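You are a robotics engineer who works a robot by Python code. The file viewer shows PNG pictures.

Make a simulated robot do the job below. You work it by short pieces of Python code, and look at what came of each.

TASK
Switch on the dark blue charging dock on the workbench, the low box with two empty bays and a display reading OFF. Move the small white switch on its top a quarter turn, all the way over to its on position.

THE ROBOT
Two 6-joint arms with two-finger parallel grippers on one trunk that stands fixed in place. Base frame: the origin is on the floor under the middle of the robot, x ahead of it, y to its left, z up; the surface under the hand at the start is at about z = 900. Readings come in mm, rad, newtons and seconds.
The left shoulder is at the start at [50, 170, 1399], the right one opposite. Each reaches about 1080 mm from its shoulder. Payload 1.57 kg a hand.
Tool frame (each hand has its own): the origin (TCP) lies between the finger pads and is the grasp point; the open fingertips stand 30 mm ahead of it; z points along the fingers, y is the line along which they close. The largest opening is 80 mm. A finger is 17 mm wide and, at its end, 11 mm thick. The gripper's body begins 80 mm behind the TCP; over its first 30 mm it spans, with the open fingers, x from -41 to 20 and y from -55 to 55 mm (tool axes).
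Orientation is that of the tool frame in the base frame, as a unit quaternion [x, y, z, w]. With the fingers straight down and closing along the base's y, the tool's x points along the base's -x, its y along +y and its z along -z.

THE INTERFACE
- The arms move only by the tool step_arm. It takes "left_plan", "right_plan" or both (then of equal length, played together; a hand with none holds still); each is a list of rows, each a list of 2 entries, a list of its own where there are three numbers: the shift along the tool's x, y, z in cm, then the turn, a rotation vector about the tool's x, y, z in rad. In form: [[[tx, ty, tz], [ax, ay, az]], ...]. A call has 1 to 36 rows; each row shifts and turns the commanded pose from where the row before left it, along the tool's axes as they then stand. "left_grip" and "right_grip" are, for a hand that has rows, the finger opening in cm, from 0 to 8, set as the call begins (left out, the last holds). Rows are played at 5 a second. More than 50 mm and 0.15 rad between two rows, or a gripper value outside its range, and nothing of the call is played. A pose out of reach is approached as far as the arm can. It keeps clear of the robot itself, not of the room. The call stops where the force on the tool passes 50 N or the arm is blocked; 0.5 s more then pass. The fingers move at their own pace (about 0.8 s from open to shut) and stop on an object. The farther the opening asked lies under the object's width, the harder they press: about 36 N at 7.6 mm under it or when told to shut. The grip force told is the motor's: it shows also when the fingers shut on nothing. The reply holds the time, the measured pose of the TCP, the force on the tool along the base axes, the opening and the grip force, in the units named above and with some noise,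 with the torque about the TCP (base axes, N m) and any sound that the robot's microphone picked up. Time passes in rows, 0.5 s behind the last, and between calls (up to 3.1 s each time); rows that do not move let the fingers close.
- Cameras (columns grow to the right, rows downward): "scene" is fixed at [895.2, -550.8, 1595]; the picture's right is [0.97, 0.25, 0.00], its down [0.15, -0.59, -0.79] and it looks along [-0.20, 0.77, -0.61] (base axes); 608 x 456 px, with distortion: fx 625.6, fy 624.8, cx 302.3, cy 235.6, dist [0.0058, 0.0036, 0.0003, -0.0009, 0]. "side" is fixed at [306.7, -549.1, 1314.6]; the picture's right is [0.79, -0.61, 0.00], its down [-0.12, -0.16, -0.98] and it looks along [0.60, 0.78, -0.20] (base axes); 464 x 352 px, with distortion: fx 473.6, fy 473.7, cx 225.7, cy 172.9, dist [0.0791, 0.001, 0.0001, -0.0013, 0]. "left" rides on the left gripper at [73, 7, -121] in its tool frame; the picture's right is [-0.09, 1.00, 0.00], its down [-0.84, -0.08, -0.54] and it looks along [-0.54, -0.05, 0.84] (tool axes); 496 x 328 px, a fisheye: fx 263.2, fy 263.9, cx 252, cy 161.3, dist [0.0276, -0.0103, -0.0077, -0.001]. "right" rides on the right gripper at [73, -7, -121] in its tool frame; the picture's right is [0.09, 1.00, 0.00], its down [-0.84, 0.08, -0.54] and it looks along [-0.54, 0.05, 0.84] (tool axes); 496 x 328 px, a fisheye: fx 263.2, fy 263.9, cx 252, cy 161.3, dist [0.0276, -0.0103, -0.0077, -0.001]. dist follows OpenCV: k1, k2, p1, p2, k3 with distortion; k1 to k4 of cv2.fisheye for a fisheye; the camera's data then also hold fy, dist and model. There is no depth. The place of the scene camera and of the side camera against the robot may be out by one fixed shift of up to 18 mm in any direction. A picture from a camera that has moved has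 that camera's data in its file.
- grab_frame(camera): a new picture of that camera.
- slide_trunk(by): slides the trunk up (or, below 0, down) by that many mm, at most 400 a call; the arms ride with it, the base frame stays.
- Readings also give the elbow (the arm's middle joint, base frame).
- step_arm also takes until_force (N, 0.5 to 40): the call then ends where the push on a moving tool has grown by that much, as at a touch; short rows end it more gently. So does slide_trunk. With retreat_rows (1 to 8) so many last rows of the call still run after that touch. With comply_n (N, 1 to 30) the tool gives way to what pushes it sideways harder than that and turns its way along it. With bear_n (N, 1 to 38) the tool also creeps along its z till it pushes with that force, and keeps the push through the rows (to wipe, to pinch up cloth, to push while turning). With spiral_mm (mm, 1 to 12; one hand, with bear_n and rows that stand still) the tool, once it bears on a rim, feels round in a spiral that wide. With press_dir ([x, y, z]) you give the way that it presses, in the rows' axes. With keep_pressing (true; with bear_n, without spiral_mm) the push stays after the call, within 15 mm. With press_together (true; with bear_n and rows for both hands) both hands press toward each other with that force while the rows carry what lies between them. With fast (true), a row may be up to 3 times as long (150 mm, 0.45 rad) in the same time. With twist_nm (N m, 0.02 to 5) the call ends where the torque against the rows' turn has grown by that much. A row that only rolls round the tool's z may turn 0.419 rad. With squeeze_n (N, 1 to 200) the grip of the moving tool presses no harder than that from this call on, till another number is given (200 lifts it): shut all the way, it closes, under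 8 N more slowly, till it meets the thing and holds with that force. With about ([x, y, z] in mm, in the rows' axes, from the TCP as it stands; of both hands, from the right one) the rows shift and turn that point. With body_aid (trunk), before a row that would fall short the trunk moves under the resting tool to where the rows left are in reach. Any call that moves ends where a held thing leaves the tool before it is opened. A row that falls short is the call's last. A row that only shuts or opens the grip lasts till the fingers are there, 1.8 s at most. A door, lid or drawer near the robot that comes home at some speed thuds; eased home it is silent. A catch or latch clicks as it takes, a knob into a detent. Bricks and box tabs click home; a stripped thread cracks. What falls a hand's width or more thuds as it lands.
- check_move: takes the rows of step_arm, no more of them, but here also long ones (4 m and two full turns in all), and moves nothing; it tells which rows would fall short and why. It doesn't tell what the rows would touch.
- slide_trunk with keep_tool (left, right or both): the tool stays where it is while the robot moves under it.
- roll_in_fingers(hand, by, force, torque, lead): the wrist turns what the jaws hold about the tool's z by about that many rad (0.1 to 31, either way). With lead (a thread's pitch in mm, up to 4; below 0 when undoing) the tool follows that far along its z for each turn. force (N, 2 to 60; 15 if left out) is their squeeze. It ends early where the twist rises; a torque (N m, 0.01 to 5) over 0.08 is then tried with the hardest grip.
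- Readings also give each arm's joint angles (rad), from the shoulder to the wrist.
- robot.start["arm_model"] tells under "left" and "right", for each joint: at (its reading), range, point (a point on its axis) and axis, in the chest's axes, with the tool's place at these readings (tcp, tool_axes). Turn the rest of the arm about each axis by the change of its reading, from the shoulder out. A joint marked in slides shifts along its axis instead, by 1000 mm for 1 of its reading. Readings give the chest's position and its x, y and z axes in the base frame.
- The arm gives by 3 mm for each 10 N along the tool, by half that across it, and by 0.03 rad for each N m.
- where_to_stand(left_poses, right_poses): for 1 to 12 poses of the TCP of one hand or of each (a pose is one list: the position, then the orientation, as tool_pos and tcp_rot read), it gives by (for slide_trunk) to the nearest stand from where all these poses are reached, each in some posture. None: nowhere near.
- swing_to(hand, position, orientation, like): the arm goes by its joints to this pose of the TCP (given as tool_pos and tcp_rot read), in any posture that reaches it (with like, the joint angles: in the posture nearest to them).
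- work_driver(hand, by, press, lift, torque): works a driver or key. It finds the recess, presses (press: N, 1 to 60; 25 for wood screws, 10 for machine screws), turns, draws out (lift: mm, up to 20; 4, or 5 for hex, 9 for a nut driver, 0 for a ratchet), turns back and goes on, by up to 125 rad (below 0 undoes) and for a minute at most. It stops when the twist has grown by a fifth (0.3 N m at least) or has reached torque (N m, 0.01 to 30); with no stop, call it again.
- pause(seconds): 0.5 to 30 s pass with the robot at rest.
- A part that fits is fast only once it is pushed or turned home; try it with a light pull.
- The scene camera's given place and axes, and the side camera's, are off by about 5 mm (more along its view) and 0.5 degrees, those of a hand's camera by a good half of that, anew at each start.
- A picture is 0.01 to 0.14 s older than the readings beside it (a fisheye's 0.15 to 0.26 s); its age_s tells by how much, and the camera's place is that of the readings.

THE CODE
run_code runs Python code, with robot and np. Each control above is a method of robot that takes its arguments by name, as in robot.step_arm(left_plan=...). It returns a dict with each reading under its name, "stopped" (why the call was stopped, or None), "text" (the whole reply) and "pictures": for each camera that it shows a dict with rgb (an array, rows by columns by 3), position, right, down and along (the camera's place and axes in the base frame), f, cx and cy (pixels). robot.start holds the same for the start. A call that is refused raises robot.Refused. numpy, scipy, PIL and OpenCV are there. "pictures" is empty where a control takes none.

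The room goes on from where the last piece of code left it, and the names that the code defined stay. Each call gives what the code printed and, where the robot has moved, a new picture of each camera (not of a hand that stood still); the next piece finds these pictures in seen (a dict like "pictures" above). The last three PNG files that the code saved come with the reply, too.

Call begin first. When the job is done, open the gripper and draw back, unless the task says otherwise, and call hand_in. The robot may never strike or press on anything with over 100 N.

Request:
begin()

```text
The code runs in /workdir/runs/start0.
clock: 0.0
left_tool_pos: [671.6, 437.3, 1176.8]
left_tcp_rot: [-0.001, 1.0, -0.001, 0.0]
left_contact_force: [0.8, 0.6, 0.9]
left_moment: [-0.03, -0.02, 0.01]
left_gripper_width: 80.1
left_grasp_force: 0.0
left_joint angles: [0.407, 0.0, 0.138, 0.138, 0.002, -1.569, -0.407]
left_elbow: [578.4, 395.4, 1400.0]
right_tool_pos: [707.5, -272.7, 1176.5]
right_tcp_rot: [0.0, 1.0, 0.0, -0.001]
right_contact_force: [-0.4, -0.1, 0.3]
right_moment: [-0.01, 0.0, 0.0]
right_gripper_width: 79.7
right_grasp_force: 0.1
right_joint angles: [0.155, 0.0, 0.117, 0.147, 0.0, -1.571, -0.155]
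right_elbow: [605.4, -259.3, 1398.9]
trunk travel left (down, up): [-904.0, 66.0]
chest position: [1.4, 0.6, 1398.3]
chest axes: [[1.0, 0.0, -0.0015], [0.0, 1.0, -0.0003], [0.0015, 0.0003, 1.0]]
at 0 s; pictures: scene, right, left, side
```

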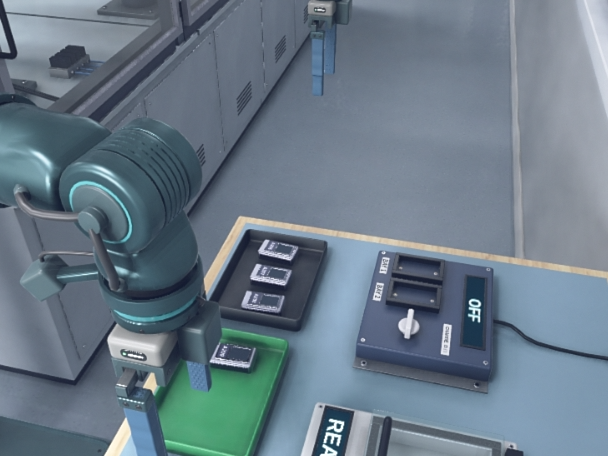

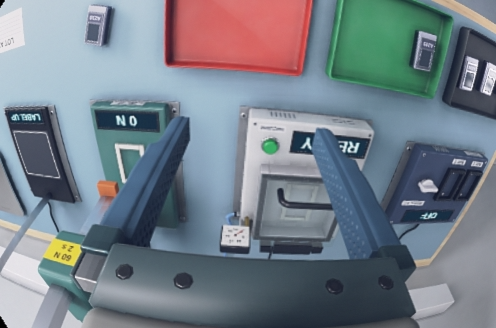

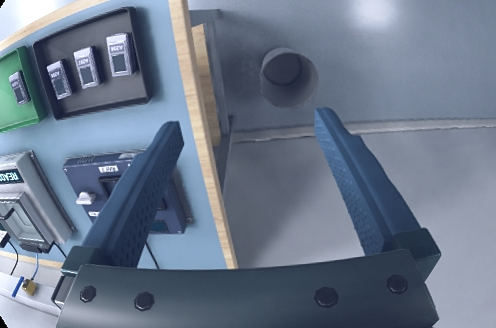

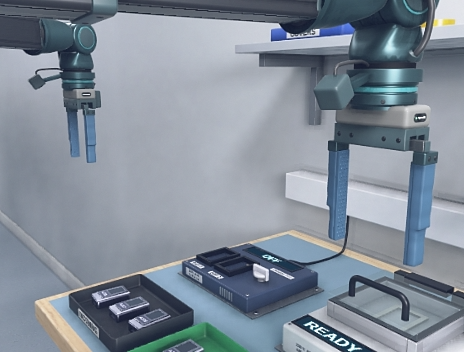

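```python
import cv2
from PIL import Image
S=robot.start
print(S.keys())
for k,p in S['pictures'].items():
    print(k,{a:(b if a!='rgb' else b.shape) for a,b in p.items()})
def crop(p,box,s,name):
    im=Image.fromarray(p['rgb']).crop(box)
    im=im.resize((im.width*s,im.height*s),Image.BICUBIC); im.save(name)
crop(S['pictures']['scene'],(340,235,520,405),5,'a.png')
crop(S['pictures']['side'],(170,230,340,330),6,'b.png')
crop(S['pictures']['right'],(376,130,496,240),7,'c.png')
print(S['arm_model'])
```

```text
dict_keys(['stopped', 'text', 'clock', 'left_tool_pos', 'left_tcp_rot', 'left_contact_force', 'left_moment', 'left_gripper_width', 'left_grasp_force', 'left_joint angles', 'left_elbow', 'right_tool_pos', 'right_tcp_rot', 'right_contact_force', 'right_moment', 'right_gripper_width', 'right_grasp_force', 'right_joint angles', 'right_elbow', 'trunk travel left (down, up)', 'chest position', 'chest axes', 'pictures', 'arm_model'])
scene {'position': array([ 895.2, -550.8, 1595. ]), 'right': array([0.968 , 0.2508, 0.    ]), 'down': array([ 0.1527, -0.5894, -0.7932]), 'along': array([-0.199 ,  0.7679, -0.6089]), 'f': 625.6, 'cx': 302.3, 'cy': 235.6, 'fy': 624.8, 'dist': array([ 0.0058,  0.0036,  0.0003, -0.0009,  0.    ]), 'model': 'radial', 'age_s': 0.1, 'rgb': (456, 608, 3)}
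right {'position': array([ 634. , -279. , 1298.5]), 'right': array([-9.130e-02,  9.959e-01,  7.000e-04]), 'down': array([0.8373, 0.0764, 0.5414]), 'along': array([ 0.5391,  0.05  , -0.8408]), 'f': 263.2, 'cx': 252.0, 'cy': 161.3, 'fy': 263.9, 'dist': array([ 0.0276, -0.0103, -0.0077, -0.001 ]), 'model': 'fisheye', 'age_s': 0.179, 'rgb': (328, 496, 3)}
left {'position': array([ 598.9,  443.9, 1298.3]), 'right': array([ 0.0912,  0.9958, -0.0018]), 'down': array([ 0.836 , -0.0756,  0.5434]), 'along': array([ 0.5411, -0.0511, -0.8394]), 'f': 263.2, 'cx': 252.0, 'cy': 161.3, 'fy': 263.9, 'dist': array([ 0.0276, -0.0103, -0.0077, -0.001 ]), 'model': 'fisheye', 'age_s': 0.159, 'rgb': (328, 496, 3)}
side {'position': array([ 306.7, -549.1, 1314.6]), 'right': array([ 0.7943, -0.6076,  0.    ]), 'down': array([-0.1209, -0.158 , -0.98  ]), 'along': array([ 0.5954,  0.7784, -0.1989]), 'f': 473.6, 'cx': 225.7, 'cy': 172.9, 'fy': 473.7, 'dist': array([ 0.0791,  0.001 ,  0.0001, -0.0013,  0.    ]), 'model': 'radial', 'age_s': 0.123, 'rgb': (352, 464, 3)}
{'left': {'at': [0.40631, 0.0, 0.13736, 0.13736, 0.00192, -1.56975, -0.40649], 'range': [[-1.8675, 1.8675], [0.0, 0.0], [0.0, 0.24435], [0.0, 0.24435], [-2.86234, 2.86234], [-2.00713, 2.00713], [-3.00197, 3.00197]], 'point': [[48.1, 169.7, -109.2], [47.9, 169.6, 0.8], [431.4, 334.6, 1.4], [576.0, 396.8, 1.7], [576.0, 396.8, 1.7], [667.9, 436.3, 1.8], [668.1, 436.3, -63.2]], 'axis': [[-0.0015, -0.0003, 1.0], [0.0, 0.0, 0.0], [0.9186, 0.3952, 0.0015], [0.9186, 0.3952, 0.0015], [-0.9186, -0.3952, -0.0015], [0.3952, -0.9186, 0.0024], [-0.0033, 0.0011, 1.0]], 'slides': [False, False, True, True, False, False, False], 'tcp': [668.6, 436.1, -218.2], 'tool_axes': [[-1.0, 0.0002, -0.0033], [0.0003, 1.0, -0.0011], [0.0033, -0.0011, -1.0]]}, 'right':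 {'at': [0.15586, 0.00017, 0.11659, 0.14661, 0.0, -1.57027, -0.15568], 'range': [[-1.8675, 1.8675], [0.0, 0.0], [0.0, 0.24435], [0.0, 0.24435], [-2.86234, 2.86234], [-2.00713, 2.00713], [-3.00197, 3.00197]], 'point': [[48.1, -170.3, -109.3], [47.9, -170.4, 0.7], [439.7, -231.9, 1.3], [604.4, -257.8, 1.6], [604.4, -257.8, 1.6], [703.2, -273.3, 1.7], [703.3, -273.3, -63.3]], 'axis': [[0.0015, 0.0003, -1.0], [0.0, 0.0, 0.0], [0.9879, -0.1552, 0.0014], [0.9879, -0.1552, 0.0014], [0.9879, -0.1552, 0.0014], [-0.1552, -0.9879, -0.0005], [0.0019, 0.0002, -1.0]], 'slides': [False, False, True, True, False, False, False], 'tcp': [703.6, -273.2, -218.3], 'tool_axes': [[-1.0, 0.0001, -0.0019], [0.0001, 1.0, 0.0002], [0.0019, 0.0002, -1.0]]}}
at 0 s; pictures: a.png, b.png, c.png
```

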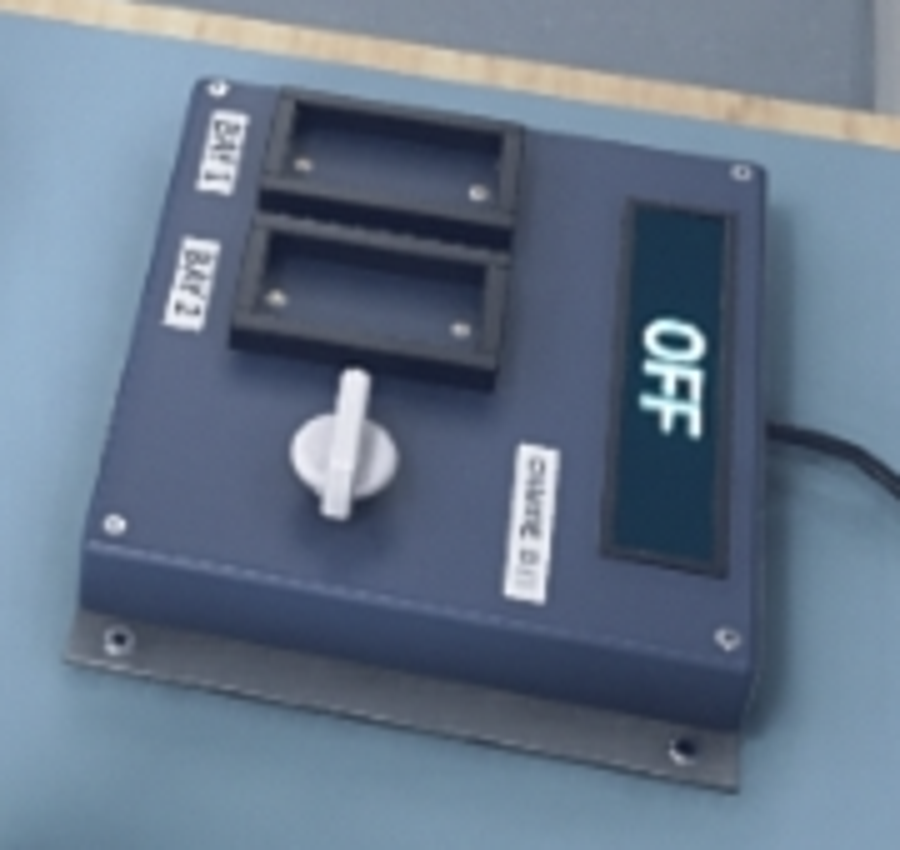

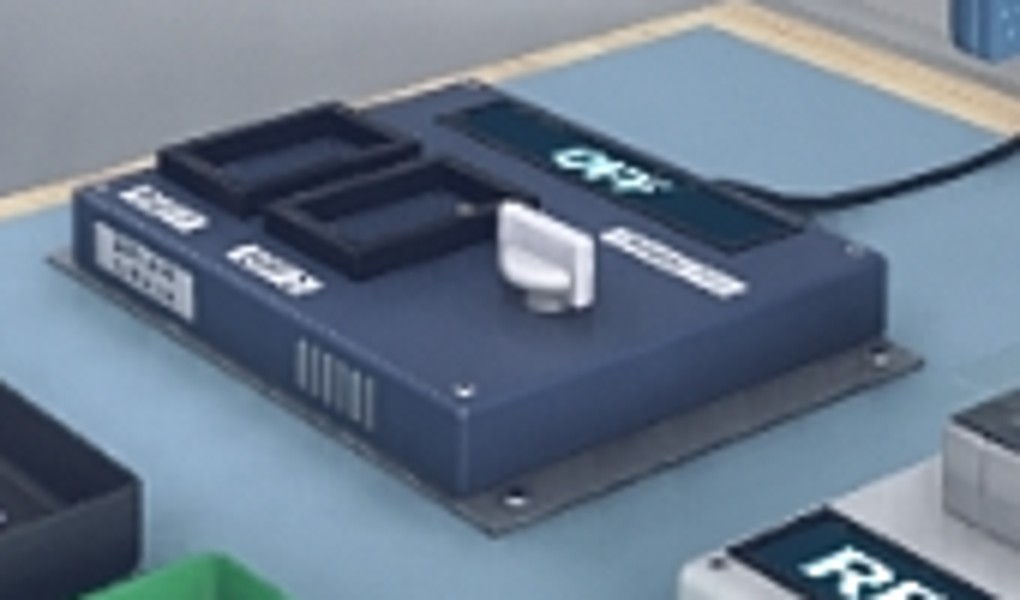

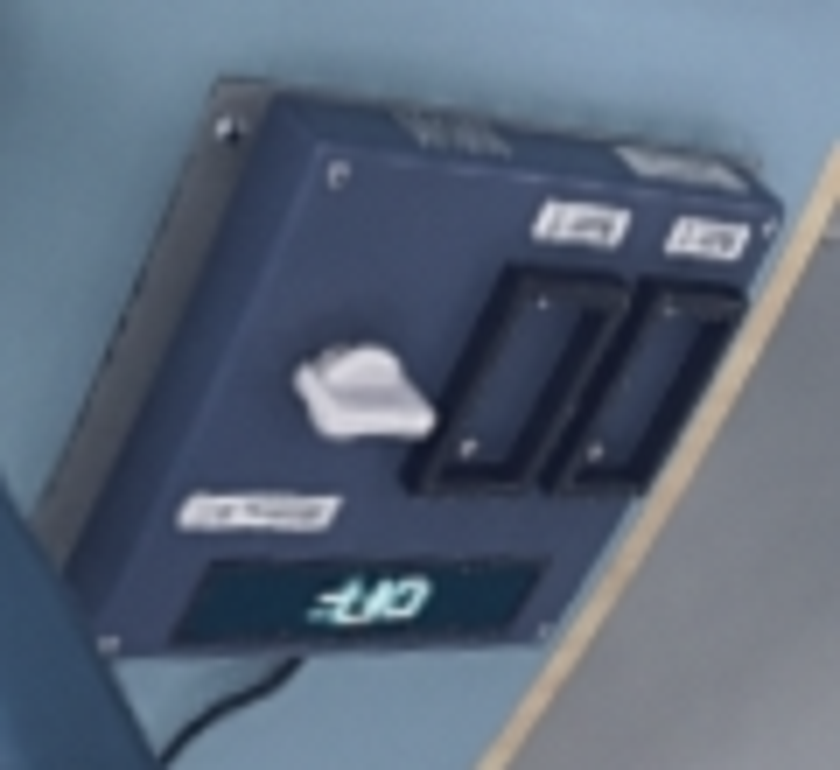

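```python
from scipy.spatial.transform import Rotation as Rot
def ray(p,u,v):
    K=np.array([[p['f'],0,p['cx']],[0,p['fy'],p['cy']],[0,0,1.]])
    pt=np.array([[[u,v]]],float)
    if p['model']=='fisheye': n=cv2.fisheye.undistortPoints(pt,K,np.array(p['dist'],float).reshape(4,1))[0,0]
    else: n=cv2.undistortPoints(pt,K,np.array(p['dist'],float))[0,0]
    d=n[0]*np.array(p['right'])+n[1]*np.array(p['down'])+np.array(p['along'])
    return np.array(p['position'],float),d/np.linalg.norm(d)
def proj(p,X):
    X=np.atleast_2d(np.array(X,float))-p['position']
    C=np.stack([X@p['right'],X@p['down'],X@p['along']],1)
    K=np.array([[p['f'],0,p['cx']],[0,p['fy'],p['cy']],[0,0,1.]])
    if p['model']=='fisheye': r=cv2.fisheye.projectPoints(C[None],np.zeros(3),np.zeros(3),K,np.array(p['dist'],float).reshape(4,1))[0]
    else: r=cv2.projectPoints(C,np.zeros(3),np.zeros(3),K,np.array(p['dist'],float))[0]
    return r.reshape(-1,2)
def tri(rays):
    A=np.zeros((3,3));b=np.zeros(3)
    for o,d in rays:
        M=np.eye(3)-np.outer(d,d);A+=M;b+=M@o
    X=np.linalg.solve(A,b)
    return X,[round(float(np.linalg.norm(np.cross(X-o,d))),1) for o,d in rays]
def onz(r,z):
    o,d=r;return o+d*(z-o[2])/d[2]
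P=S['pictures']
def sc(u,v):return ray(P['scene'],340+(u+.5)/5-.5,235+(v+.5)/5-.5)
def sd(u,v):return ray(P['side'],170+(u+.5)/6-.5,230+(v+.5)/6-.5)
def rt(u,v):return ray(P['right'],376+(u+.5)/7-.5,130+(v+.5)/7-.5)
np.set_printoptions(precision=1,suppress=True)
print('blade far',tri([sc(356,372),sd(508,204),rt(432,420)]))
print('blade near',tri([sc(339,485),sd(588,234),rt(330,430)]))
print('screw near-left',tri([sc(115,523),sd(464,390),rt(338,176)]))
print('screw near-right',tri([sc(728,637),sd(853,249),rt(109,643)]))
print('screw far-left',tri([sc(217,89),sd(100,188),rt(770,228)]))
print('screw far-right',tri([sc(741,172),sd(472,86),rt(545,630)]))
print('flange hole l',tri([sc(118,638),sd(515,497),rt(230,128)]))
```

```text
blade far (array([884.9, 117.8, 957.4]), [4.1, 4.0, 0.9])
blade near (array([885.3,  75.1, 959.7]), [1.3, 2.2, 3.2])
screw near-left (array([825. ,  67.6, 929.1]), [4.8, 3.7, 1.8])
screw near-right (array([995.6,  65.5, 931.7]), [4.9, 3.9, 3.1])
screw far-left (array([823.6, 270.4, 929.8]), [4.7, 4.7, 0.8])
screw far-right (array([994.8, 267.2, 932.3]), [4.9, 5.8, 1.9])
flange hole l (array([830.2,  49.7, 899.9]), [5.6, 3.4, 2.4])
at 0 s; pictures: none, as the robot has not moved
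```

```python
print('bench corner',onz(ray(P['scene'],240,217),900),onz(ray(P['scene'],108,452),900),onz(ray(P['side'],292,230),900))
for n,(u,v) in dict(red1=(166,66),red2=(305,75),ready1=(241,106),ready2=(372,120),on1=(91,101),on2=(180,101),batt=(97,25)).items():
    print(n,onz(ray(P['right'],u,v),900),onz(ray(P['right'],u,v),940))
print(proj(P['right'],[[707,-272,900],[707,-330,900],[707,-215,900]]))
crop(P['right'],(0,0,496,328),2,'a.png')
crop(P['side'],(0,0,464,352),2,'b.png')
print(robot.where_to_stand(left_poses=[[885,95,975,0,1,0,0],[885,95,975,0.7071,0.7071,0,0],[885,95,975,-0.7071,0.7071,0,0]]))
```

```text
bench corner [539.1 352.2 900. ] [ 544.1 -167.8  900. ] [1212.3  333.8  900. ]
red1 [ 726.7 -404.4  900. ] [ 717.4 -391.9  940. ]
red2 [ 724.5 -188.1  900. ] [ 715.4 -197.3  940. ]
ready1 [ 786.2 -282.5  900. ] [ 770.9 -282.2  940. ]
ready2 [784.9 -53.8 900. ] [769.8 -76.4 940. ]
on1 [ 788.8 -552.3  900. ] [ 773.2 -524.9  940. ]
on2 [ 784.4 -382.4  900. ] [ 769.3 -372.1  940. ]
batt [ 656.  -524.1  900. ] [ 653.8 -499.5  940. ]
[[252.   57.9]
 [213.5  55.2]
 [289.6  61.9]]
{'stopped': None, 'text': 'by: None', 'by': None, 'pictures': {}}
at 0 s; pictures: scene, side, a.png, b.png
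```

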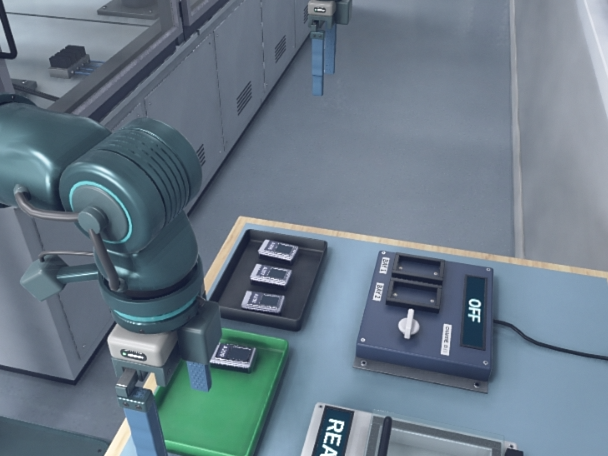

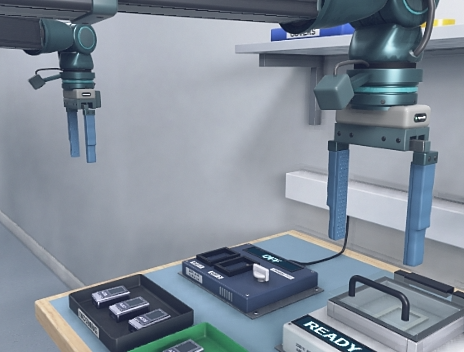

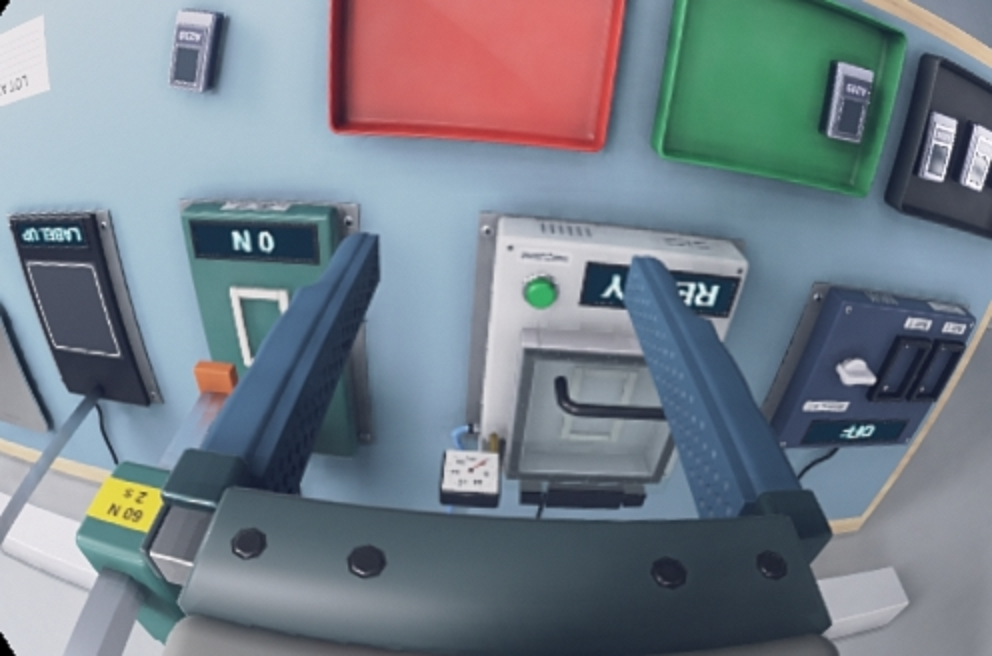

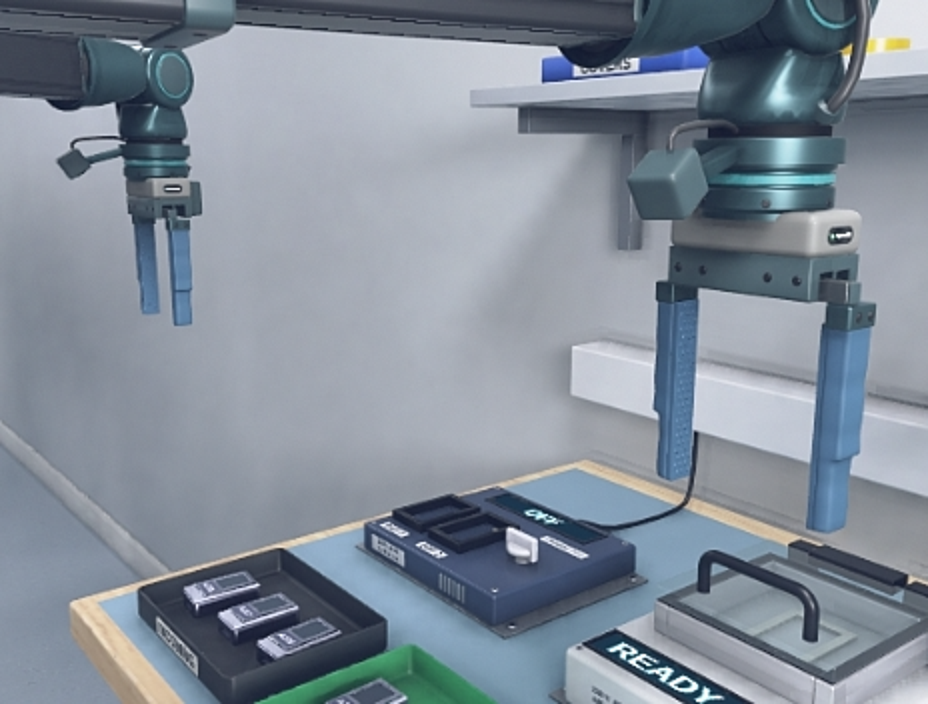

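```python
for q in ([0,1,0,0],[0.7071,0.7071,0,0],[-0.7071,0.7071,0,0]):
    for z in (975,1076,1176):
        print(q,z,robot.where_to_stand(left_poses=[[885,95,z]+q])['text'])
print(robot.check_move(left_plan=[[[-21.3,-34.2,0],[0,0,0]]])['text'])
print(robot.check_move(left_plan=[[[-21.3,-34.2,0],[0,0,0]],[[0,0,0],[0,0,1.57]]])['text'])
print(robot.check_move(left_plan=[[[-21.3,-34.2,0],[0,0,0]],[[0,0,0],[0,0,-1.57]]])['text'])
print(robot.check_move(left_plan=[[[-21.3,-34.2,0],[0,0,0]],[[0,0,20],[0,0,0]]])['text'])
```

```text
[0, 1, 0, 0] 975 by: None
[0, 1, 0, 0] 1076 by: None
[0, 1, 0, 0] 1176 by: None
[0.7071, 0.7071, 0, 0] 975 by: None
[0.7071, 0.7071, 0, 0] 1076 by: None
[0.7071, 0.7071, 0, 0] 1176 by: None
[-0.7071, 0.7071, 0, 0] 975 by: None
[-0.7071, 0.7071, 0, 0] 1076 by: None
[-0.7071, 0.7071, 0, 0] 1176 by: None
every row is in reach
every row is in reach
every row is in reach
left hand would fall short: row 2 (row 2: the arm is stretched; short by 199.0 mm and 0.0 rad; the last pose is in reach with the trunk moved by -200.0 mm; with body_aid the robot looks for a place from which the rows are in reach)
at 0 s; pictures: scene, side
```

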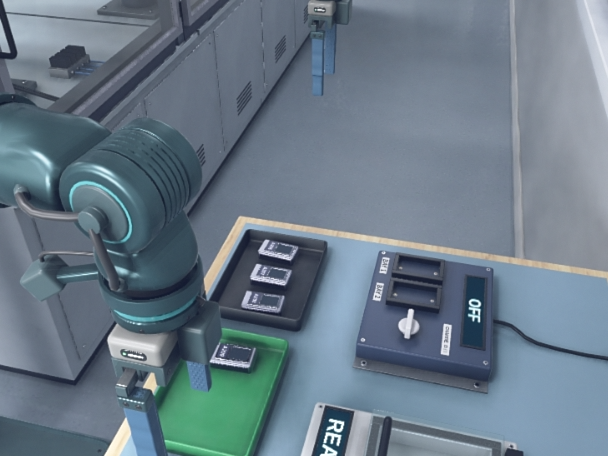

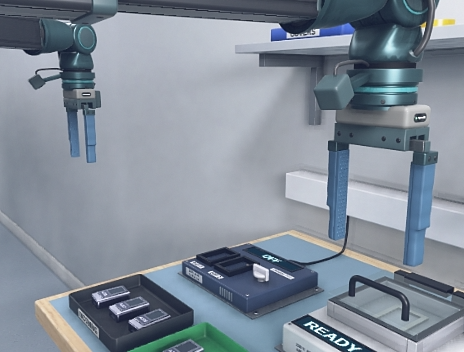

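```python
last=S
def pose(h,r=None):
    r=r or last
    return np.array(r[h+'_tool_pos'],float),Rot.from_quat(r[h+'_tcp_rot'])
def rows_to(h,pos,R=None,step=30,rstep=0.12):
    p0,R0=pose(h)
    if R is None:R=R0
    dp=np.array(pos,float)-p0; rv=(R0.inv()*R).as_rotvec()
    n=int(max(1,np.ceil(np.linalg.norm(dp)/step),np.ceil(np.linalg.norm(rv)/rstep)))
    rows=[];Rc=R0
    for i in range(n):
        rows.append([list(map(float,Rc.inv().apply(dp/n)/10)),list(map(float,rv/n))])
        Rc=Rc*Rot.from_rotvec(rv/n)
    return rows
def show(r,h='left'):
    global last
    last=r
    print('stopped',r['stopped'],'|',h,r[h+'_tool_pos'],r[h+'_tcp_rot'],'F',r[h+'_contact_force'],'M',r[h+'_moment'],'w',r[h+'_gripper_width'],r[h+'_grasp_force'],'chest',r['chest position'])
    for l in r['text'].split('\n'):
        if 'sound' in l.lower() or 'click' in l.lower() or 'heard' in l.lower(): print('   ',l)
    return r
DOWN=Rot.from_quat([0,1,0,0])
def yaw(a): return Rot.from_euler('z',a,degrees=True)*DOWN
rows=rows_to('right',[465,-250,1176.5],DOWN)
print(robot.check_move(right_plan=rows)['text'])
show(robot.step_arm(right_plan=rows),'right')
show(robot.slide_trunk(by=-100))
rows=rows_to('left',[850,95,pose('left')[0][2]],DOWN)
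print(robot.check_move(left_plan=rows)['text'])
r=show(robot.step_arm(left_plan=rows))
print(r['text'])
```

```text
every row is in reach
stopped None | right [463.6, -250.7, 1176.9] [0.0, 1.0, 0.0, -0.001] F [-0.2, 0.3, -0.2] M [0.01, 0.0, 0.0] w 79.7 0.0 chest [0.9, 0.6, 1398.3]
stopped None | left [673.1, 436.8, 1077.5] [-0.001, 1.0, -0.001, 0.0] F [0.1, 0.2, -0.4] M [0.01, 0.03, 0.01] w 80.1 0.0 chest [-0.5, 0.9, 1298.5]
every row is in reach
stopped None | left [848.1, 94.4, 1076.5] [-0.001, 1.0, -0.001, 0.0] F [0.4, 0.6, -0.2] M [-0.01, -0.01, 0.01] w 80.1 0.0 chest [3.3, -0.2, 1297.8]
clock: 8.2
left_tool_pos: [848.1, 94.4, 1076.5]
left_tcp_rot: [-0.001, 1.0, -0.001, 0.0]
left_contact_force: [0.4, 0.6, -0.2]
left_moment: [-0.01, -0.01, 0.01]
left_gripper_width: 80.1
left_grasp_force: 0.0
left_joint angles: [-0.094, 0.0, 0.201, 0.201, 0.002, -1.569, 0.094]
left_elbow: [748.4, 102.3, 1297.7]
right_tool_pos: [462.6, -251.3, 1077.6]
right_tcp_rot: [0.0, 1.0, 0.0, -0.001]
right_contact_force: [0.1, 0.6, -0.2]
right_moment: [0.0, 0.0, -0.01]
right_gripper_width: 79.7
right_grasp_force: 0.0
right_joint angles: [0.194, 0.0, 0.002, 0.017, 0.0, -1.571, -0.194]
right_elbow: [362.4, -234.4, 1295.2]
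left joints allow a turn about the tool's z of: [2.967, -2.793]
trunk travel left (down, up): [-804.0, 166.0]
chest position: [3.3, -0.2, 1297.8]
chest axes: [[1.0, -0.0001, -0.0014], [0.0001, 1.0, 0.0002], [0.0014, -0.0002, 1.0]]
at 8 s; pictures: scene, right, left, side
```

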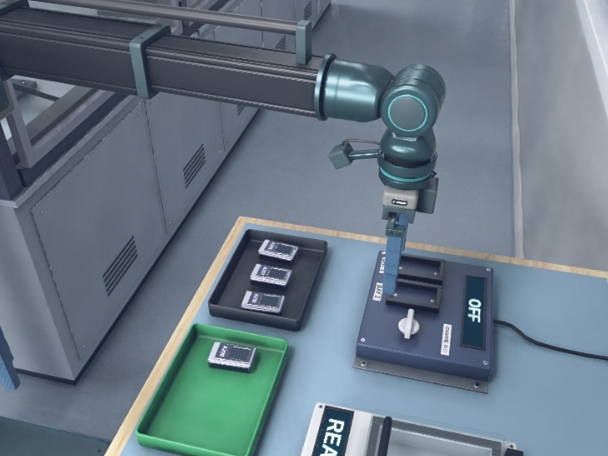

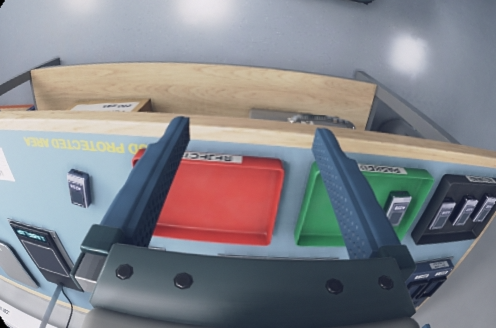

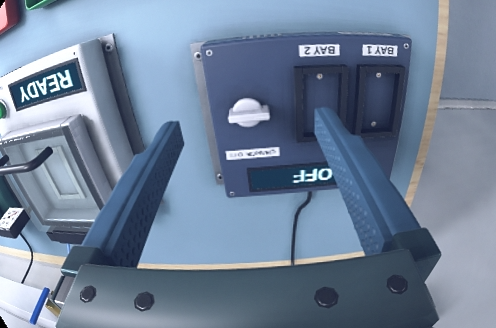

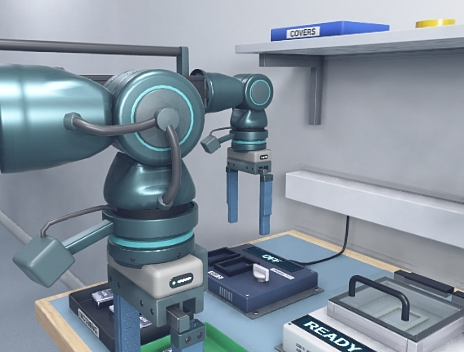

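```python
L1=seen['left']
crop(L1,(205,80,305,180),9,'a.png')
show(robot.slide_trunk(by=-55))
r=show(robot.step_arm(left_plan=rows_to('left',[850,95,pose('left')[0][2]],DOWN)+[[[0,0,0],[0,0,0]]]*2))
L2=robot.grab_frame(camera='left')['pictures']['left']
c=proj(L2,[885,95,945])[0].astype(int);print(c)
crop(L2,(c[0]-60,c[1]-45,c[0]+60,c[1]+75),8,'b.png')
```

```text
stopped None | left [847.2, 94.6, 1020.2] [-0.001, 1.0, -0.001, -0.001] F [-0.6, -0.4, -0.3] M [-0.02, 0.0, -0.05] w 80.1 0.0 chest [2.9, 0.1, 1241.7]
stopped None | left [850.5, 96.2, 1022.2] [-0.001, 1.0, -0.001, 0.0] F [-0.5, 0.0, 1.0] M [-0.02, -0.01, -0.01] w 80.1 0.0 chest [2.4, -0.7, 1244.0]
[254 140]
at 10 s; pictures: scene, right, left, side, a.png, b.png
```

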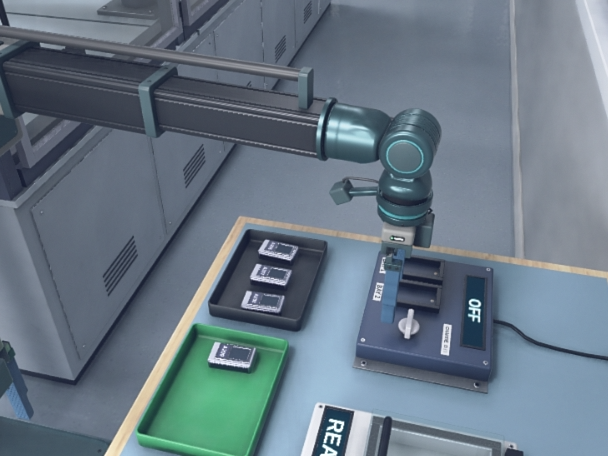

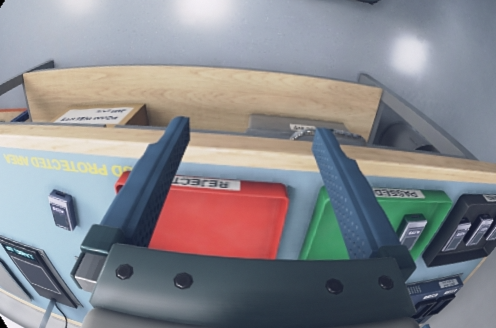

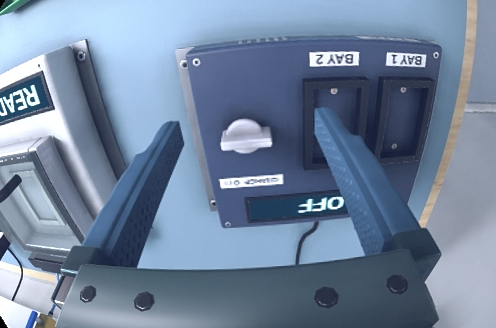

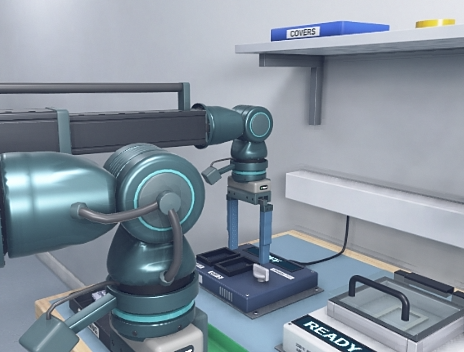

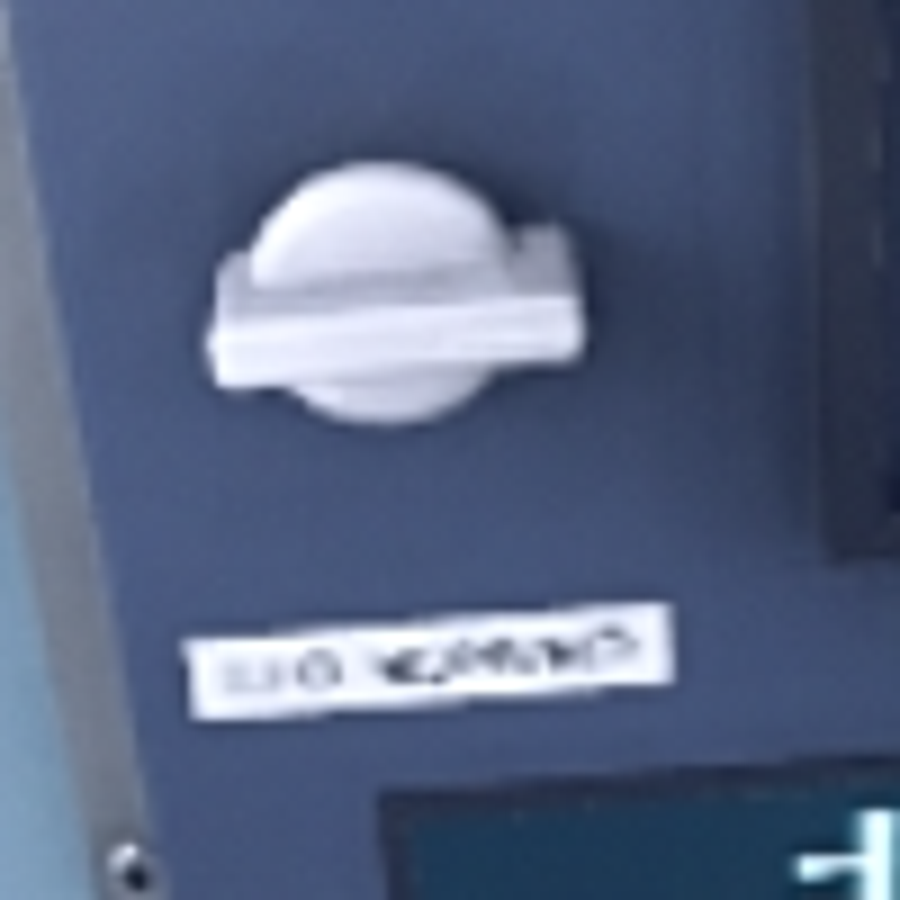

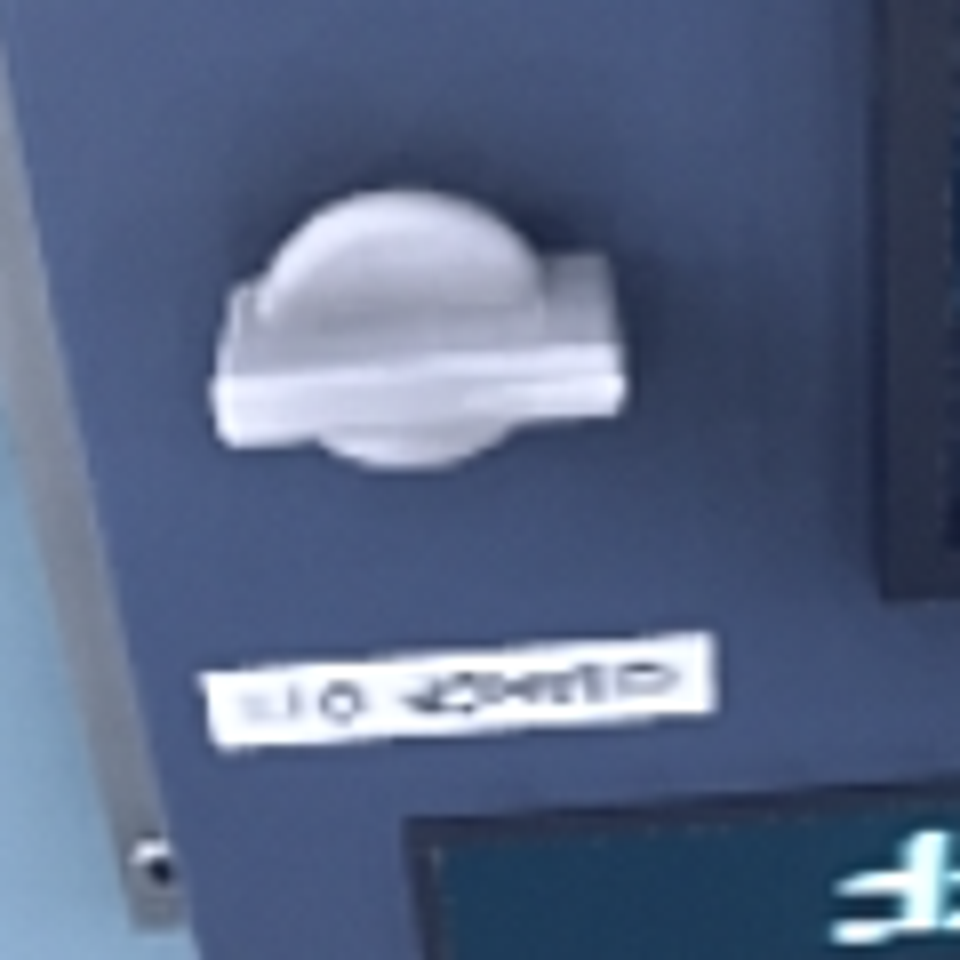

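```python
rows=rows_to('left',[885,80,1022],yaw(90),step=15)+[[[0,0,0],[0,0,0]]]*2
print(robot.check_move(left_plan=rows)['text'])
r=show(robot.step_arm(left_plan=rows))
L3=robot.grab_frame(camera='left')['pictures']['left']
c3=proj(L3,[885,95,945])[0].astype(int);print(c3)
crop(L3,(c3[0]-60,c3[1]-60,c3[0]+60,c3[1]+60),8,'a.png')
```

```text
every row is in reach
stopped None | left [885.3, 78.3, 1020.5] [-0.707, 0.708, 0.002, 0.002] F [0.1, -0.3, 0.2] M [-0.01, -0.01, -0.01] w 80.1 0.0 chest [2.5, -0.7, 1243.9]
[253 121]
at 13 s; pictures: scene, left, side, a.png
```

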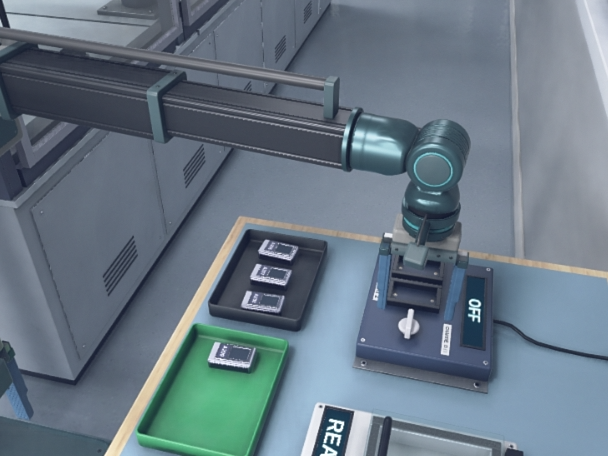

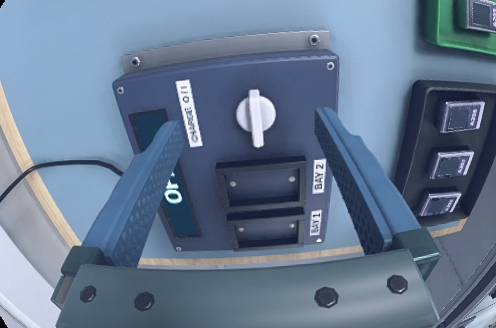

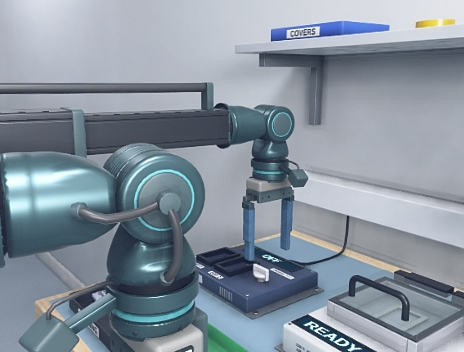

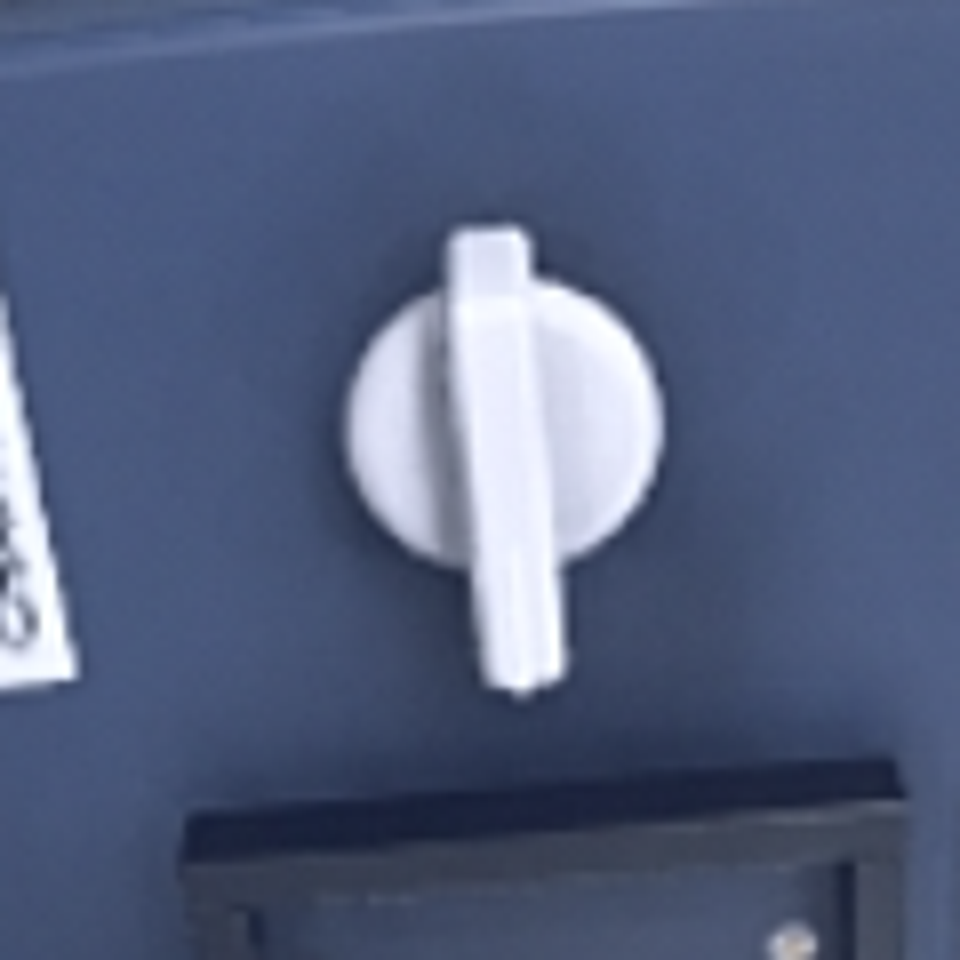

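```python
def l1(u,v):return ray(L1,205+(u+.5)/9-.5,80+(v+.5)/9-.5)
def l2(u,v):return ray(L2,c[0]-60+(u+.5)/8-.5,c[1]-45+(v+.5)/8-.5)
def l3(u,v):return ray(L3,c3[0]-60+(u+.5)/8-.5,c3[1]-60+(v+.5)/8-.5)
print('+y end top',tri([l1(583,327),l2(622,379),l3(526,686)]))
print('-y end top',tri([l1(213,355),l2(220,414),l3(491,298)]))
print('-y end bottom -x corner',tri([l1(222,258),l2(234,292),l3(530,228)]))
print('disc centre',tri([l1(383,293),l2(405,330),l3(505,425)]))
print('screw',tri([ray(L1,209,53),ray(L2,197,62),ray(L3,330.5,65.5)]))
for z in (940,945,950): print(z,onz(l3(347,425),z),onz(l3(663,420),z))
print('bay corner',tri([ray(L1,294.5,66),ray(L2,303,79),l3(905,802)]))
# fingertips as seen
for nm,(u,v) in dict(l=(179,122),r=(315,110)).items():
    p,Rr=pose('left');o,d=ray(L3,u,v);o=Rr.inv().apply(o-p);d=Rr.inv().apply(d);print(nm,onz((o,d),30))
crop(L3,(150,100,350,150),5,'a.png')
```

```text
+y end top (array([880.3, 110.2, 956. ]), [3.2, 1.5, 2.5])
-y end top (array([880.1,  69.2, 955.9]), [3.4, 1.7, 2.3])
-y end bottom -x corner (array([876.2,  69.1, 935.8]), [3.3, 1.7, 2.2])
disc centre (array([880.2,  87.9, 941.3]), [3.2, 1.5, 2.5])
screw (array([815.5,  55.1, 927.5]), [2.2, 1.3, 1.7])
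940 [898.6  88.5 940. ] [866.1  90.9 940. ]
945 [898.   86.4 945. ] [866.3  88.8 945. ]
950 [897.5  84.3 950. ] [866.6  86.7 950. ]
bay corner (array([836.7, 140.4, 935.5]), [3.7, 1.5, 4.1])
l [  9.3 -45.1  30. ]
r [ 9.3 41.4 30. ]
at 13 s; pictures: a.png
```

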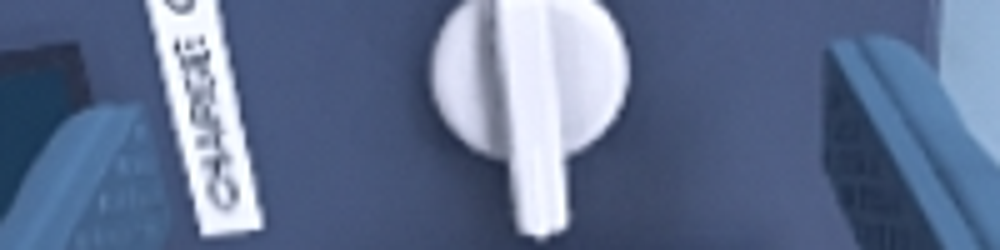

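```python
views=[]
def still(n=3):return [[[0,0,0],[0,0,0]]]*n
def view():
    r=robot.pause(seconds=0.6);show(r)
    g=robot.grab_frame(camera='left')
    views.append((g['pictures']['left'],pose('left')))
for a in (90,0,-90):
    rows=rows_to('left',[880,89,1021],yaw(a),step=15)
    show(robot.step_arm(left_plan=rows));view()
ims=[];cs=[]
for p,_ in views:
    cc=proj(p,[880,89,945])[0].astype(int);cs.append(cc)
    ims.append(np.array(Image.fromarray(p['rgb']).crop((cc[0]-40,cc[1]-40,cc[0]+40,cc[1]+40)).resize((640,640),Image.BICUBIC)))
for i,im in enumerate(ims):Image.fromarray(im).save('v%d.png'%i)
print(cs)
```

```text
stopped None | left [878.6, 88.4, 1021.9] [-0.706, 0.708, -0.001, 0.0] F [0.2, 0.2, 0.3] M [-0.01, 0.03, -0.05] w 80.1 0.0 chest [2.4, -0.5, 1243.9]
stopped None | left [878.9, 88.1, 1021.8] [-0.706, 0.708, -0.001, 0.0] F [0.1, 0.5, -0.4] M [-0.03, -0.01, 0.05] w 80.1 0.1 chest [2.5, -0.7, 1243.9]
stopped None | left [880.0, 90.4, 1020.9] [0.002, 1.0, 0.0, 0.003] F [0.3, 0.1, -0.4] M [-0.02, -0.03, 0.01] w 80.1 0.1 chest [2.4, -0.7, 1243.9]
stopped None | left [880.1, 89.9, 1020.8] [0.002, 1.0, 0.001, 0.001] F [0.8, 0.2, 0.0] M [-0.03, 0.01, 0.04] w 80.1 0.2 chest [2.5, -0.7, 1243.9]
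stopped None | left [881.1, 89.5, 1021.5] [0.706, 0.709, 0.002, -0.002] F [0.3, 0.3, -0.1] M [0.0, 0.01, -0.02] w 80.1 0.0 chest [2.4, -0.7, 1243.9]
stopped None | left [881.2, 89.6, 1021.5] [0.705, 0.709, 0.002, -0.002] F [0.2, -0.1, 0.2] M [-0.03, 0.06, 0.0] w 80.1 0.1 chest [2.5, -0.7, 1243.9]
[array([251, 103]), array([249, 104]), array([251, 104])]
at 22 s; pictures: scene, left, side, v0.png, v1.png, v2.png
```

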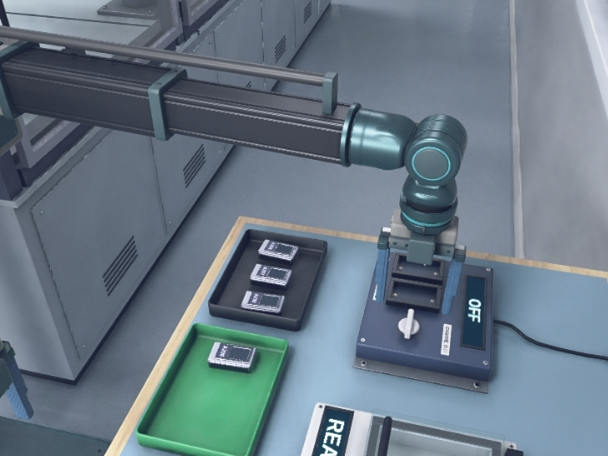

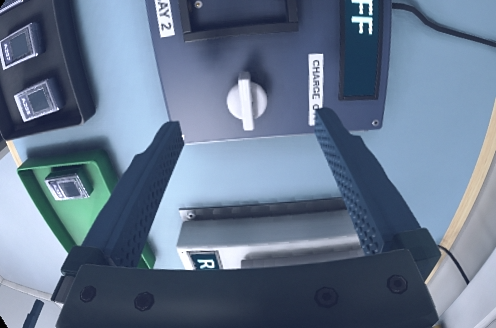

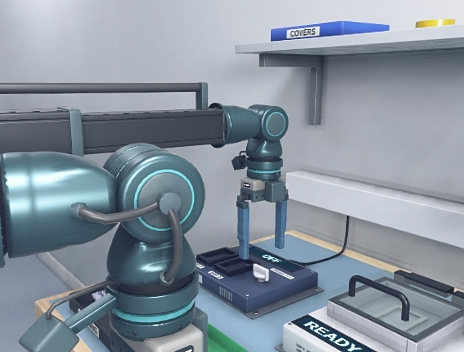

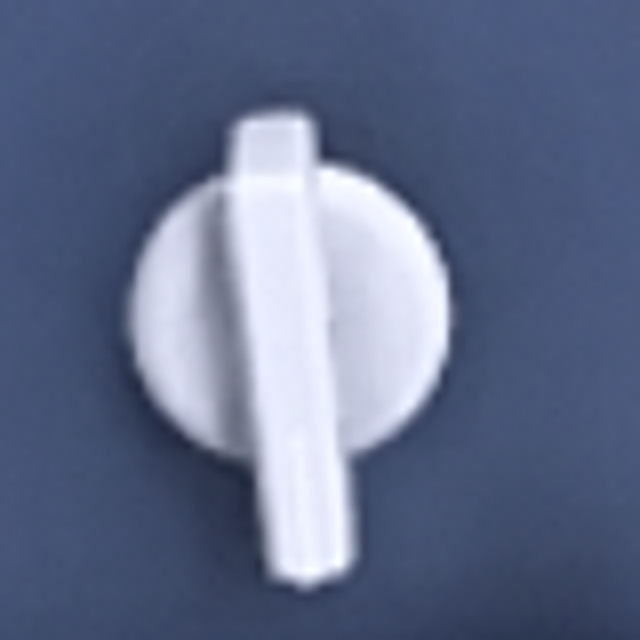

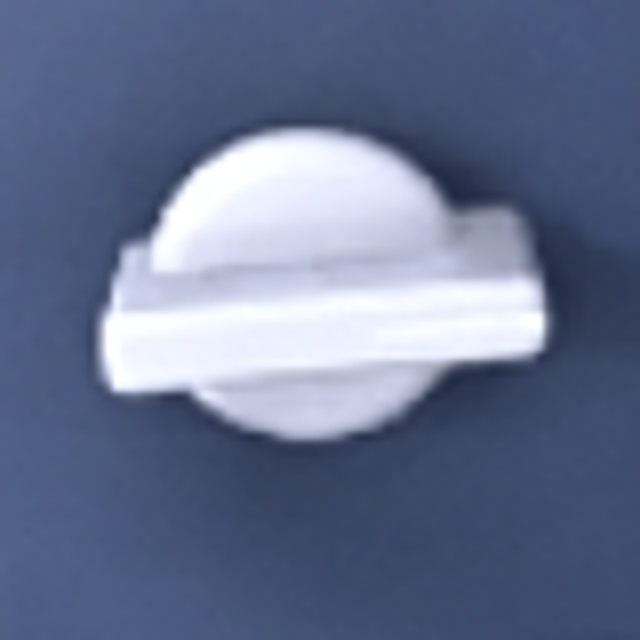

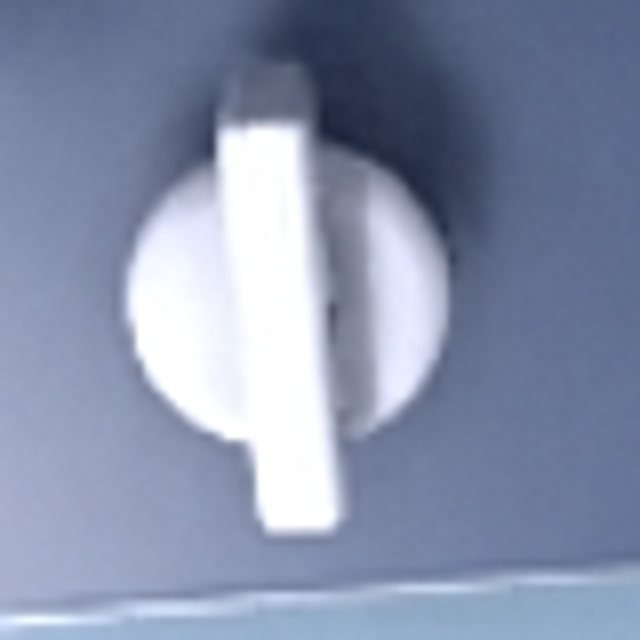

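```python
from scipy.optimize import least_squares
def cp(o,s,u,v):return np.array([o[0]+(u+.5)/s-.5,o[1]+(v+.5)/s-.5])
V=[L1,L2,L3]+[v[0] for v in views]
O=[((205,80),9),((c[0]-60,c[1]-45),8),((c3[0]-60,c3[1]-60),8)]+[((k[0]-40,k[1]-40),8) for k in cs]
obs={'py':[(583,327),(622,379),(526,686),(312,577),(543,315),(261,124)],
     'my':[(213,355),(220,414),(491,298),(273,178),(106,353),(302,530)],
     'disc':[(383,293),(405,330),(505,425),(290,313),(305,283),(288,294)]}
def adj(p,x):
    q=dict(p);A=np.stack([p['right'],p['down'],p['along']],1)
    A2=A@Rot.from_rotvec(x[3:6]).as_matrix()
    q['position']=p['position']+A@x[:3];q['right'],q['down'],q['along']=A2.T
    return q
def res(x):
    out=[]
    for j,k in enumerate(obs):
        for i,p in enumerate(V):
            out+=list((proj(adj(p,x),x[6+3*j:9+3*j])[0]-cp(*O[i],*obs[k][i]))/0.6)
    return np.r_[out,x[:3]/2.5,x[3:6]/0.005]
x0=np.r_[np.zeros(6),880,110,956,880,69,956,880,88,941]
s=least_squares(res,x0);X=s.x
np.set_printoptions(precision=2,suppress=True)
print(X[:3],X[3:6]*1000,X[6:].reshape(3,3),np.std(s.fun[:-6])*.6)
print(np.sqrt(np.diag(np.linalg.inv(s.jac.T@s.jac))))
for k in obs: print(k,tri([ray(V[i],*cp(*O[i],*obs[k][i])) for i in (3,5)]))
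```

```text
[3.64 5.29 4.03] [-14.97  -4.81   3.4 ] [[879.64 110.2  976.21]
 [879.29  73.26 976.22]
 [879.65  90.16 963.01]] 0.7538952654694692
[0.68 1.53 2.16 0.   0.   0.   0.23 0.29 3.09 0.22 0.25 3.08 0.22 0.21
 3.2 ]
py (array([879.86, 112.25, 954.05]), [3.8, 3.8])
my (array([879.53,  70.95, 954.32]), [3.5, 3.5])
disc (array([879.94,  90.  , 938.23]), [3.8, 3.8])
at 22 s; pictures: none, as the robot has not moved
```

```python
AX=np.array([879.7,90.2])
show(robot.step_arm(left_plan=rows_to('left',[*AX,1021],yaw(89.5),step=15)+still(2),left_grip=2.2))
show(robot.slide_trunk(by=-26,until_force=3))
show(robot.pause(seconds=0.6))
g=robot.grab_frame(camera='left')['pictures']['left'];crop(g,(180,60,320,200),6,'a.png')
g=robot.grab_frame(camera='side')['pictures']['side'];crop(g,(220,220,310,300),10,'b.png')
```

```text
stopped None | left [880.2, 89.4, 1021.9] [-0.703, 0.712, -0.003, -0.002] F [-0.4, -0.1, -0.2] M [0.01, -0.01, 0.01] w 21.9 0.1 chest [2.4, -0.7, 1243.9]
stopped None | left [878.7, 89.4, 995.5] [-0.703, 0.712, -0.003, -0.002] F [0.6, -0.7, 0.4] M [-0.01, 0.0, 0.0] w 21.9 0.0 chest [2.6, -1.5, 1217.6]
stopped None | left [878.7, 89.3, 995.6] [-0.703, 0.712, -0.003, -0.002] F [0.9, 0.1, -0.2] M [0.0, -0.02, 0.02] w 21.9 0.1 chest [2.5, -1.5, 1217.6]
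at 31 s; pictures: scene, right, left, side, a.png, b.png
```

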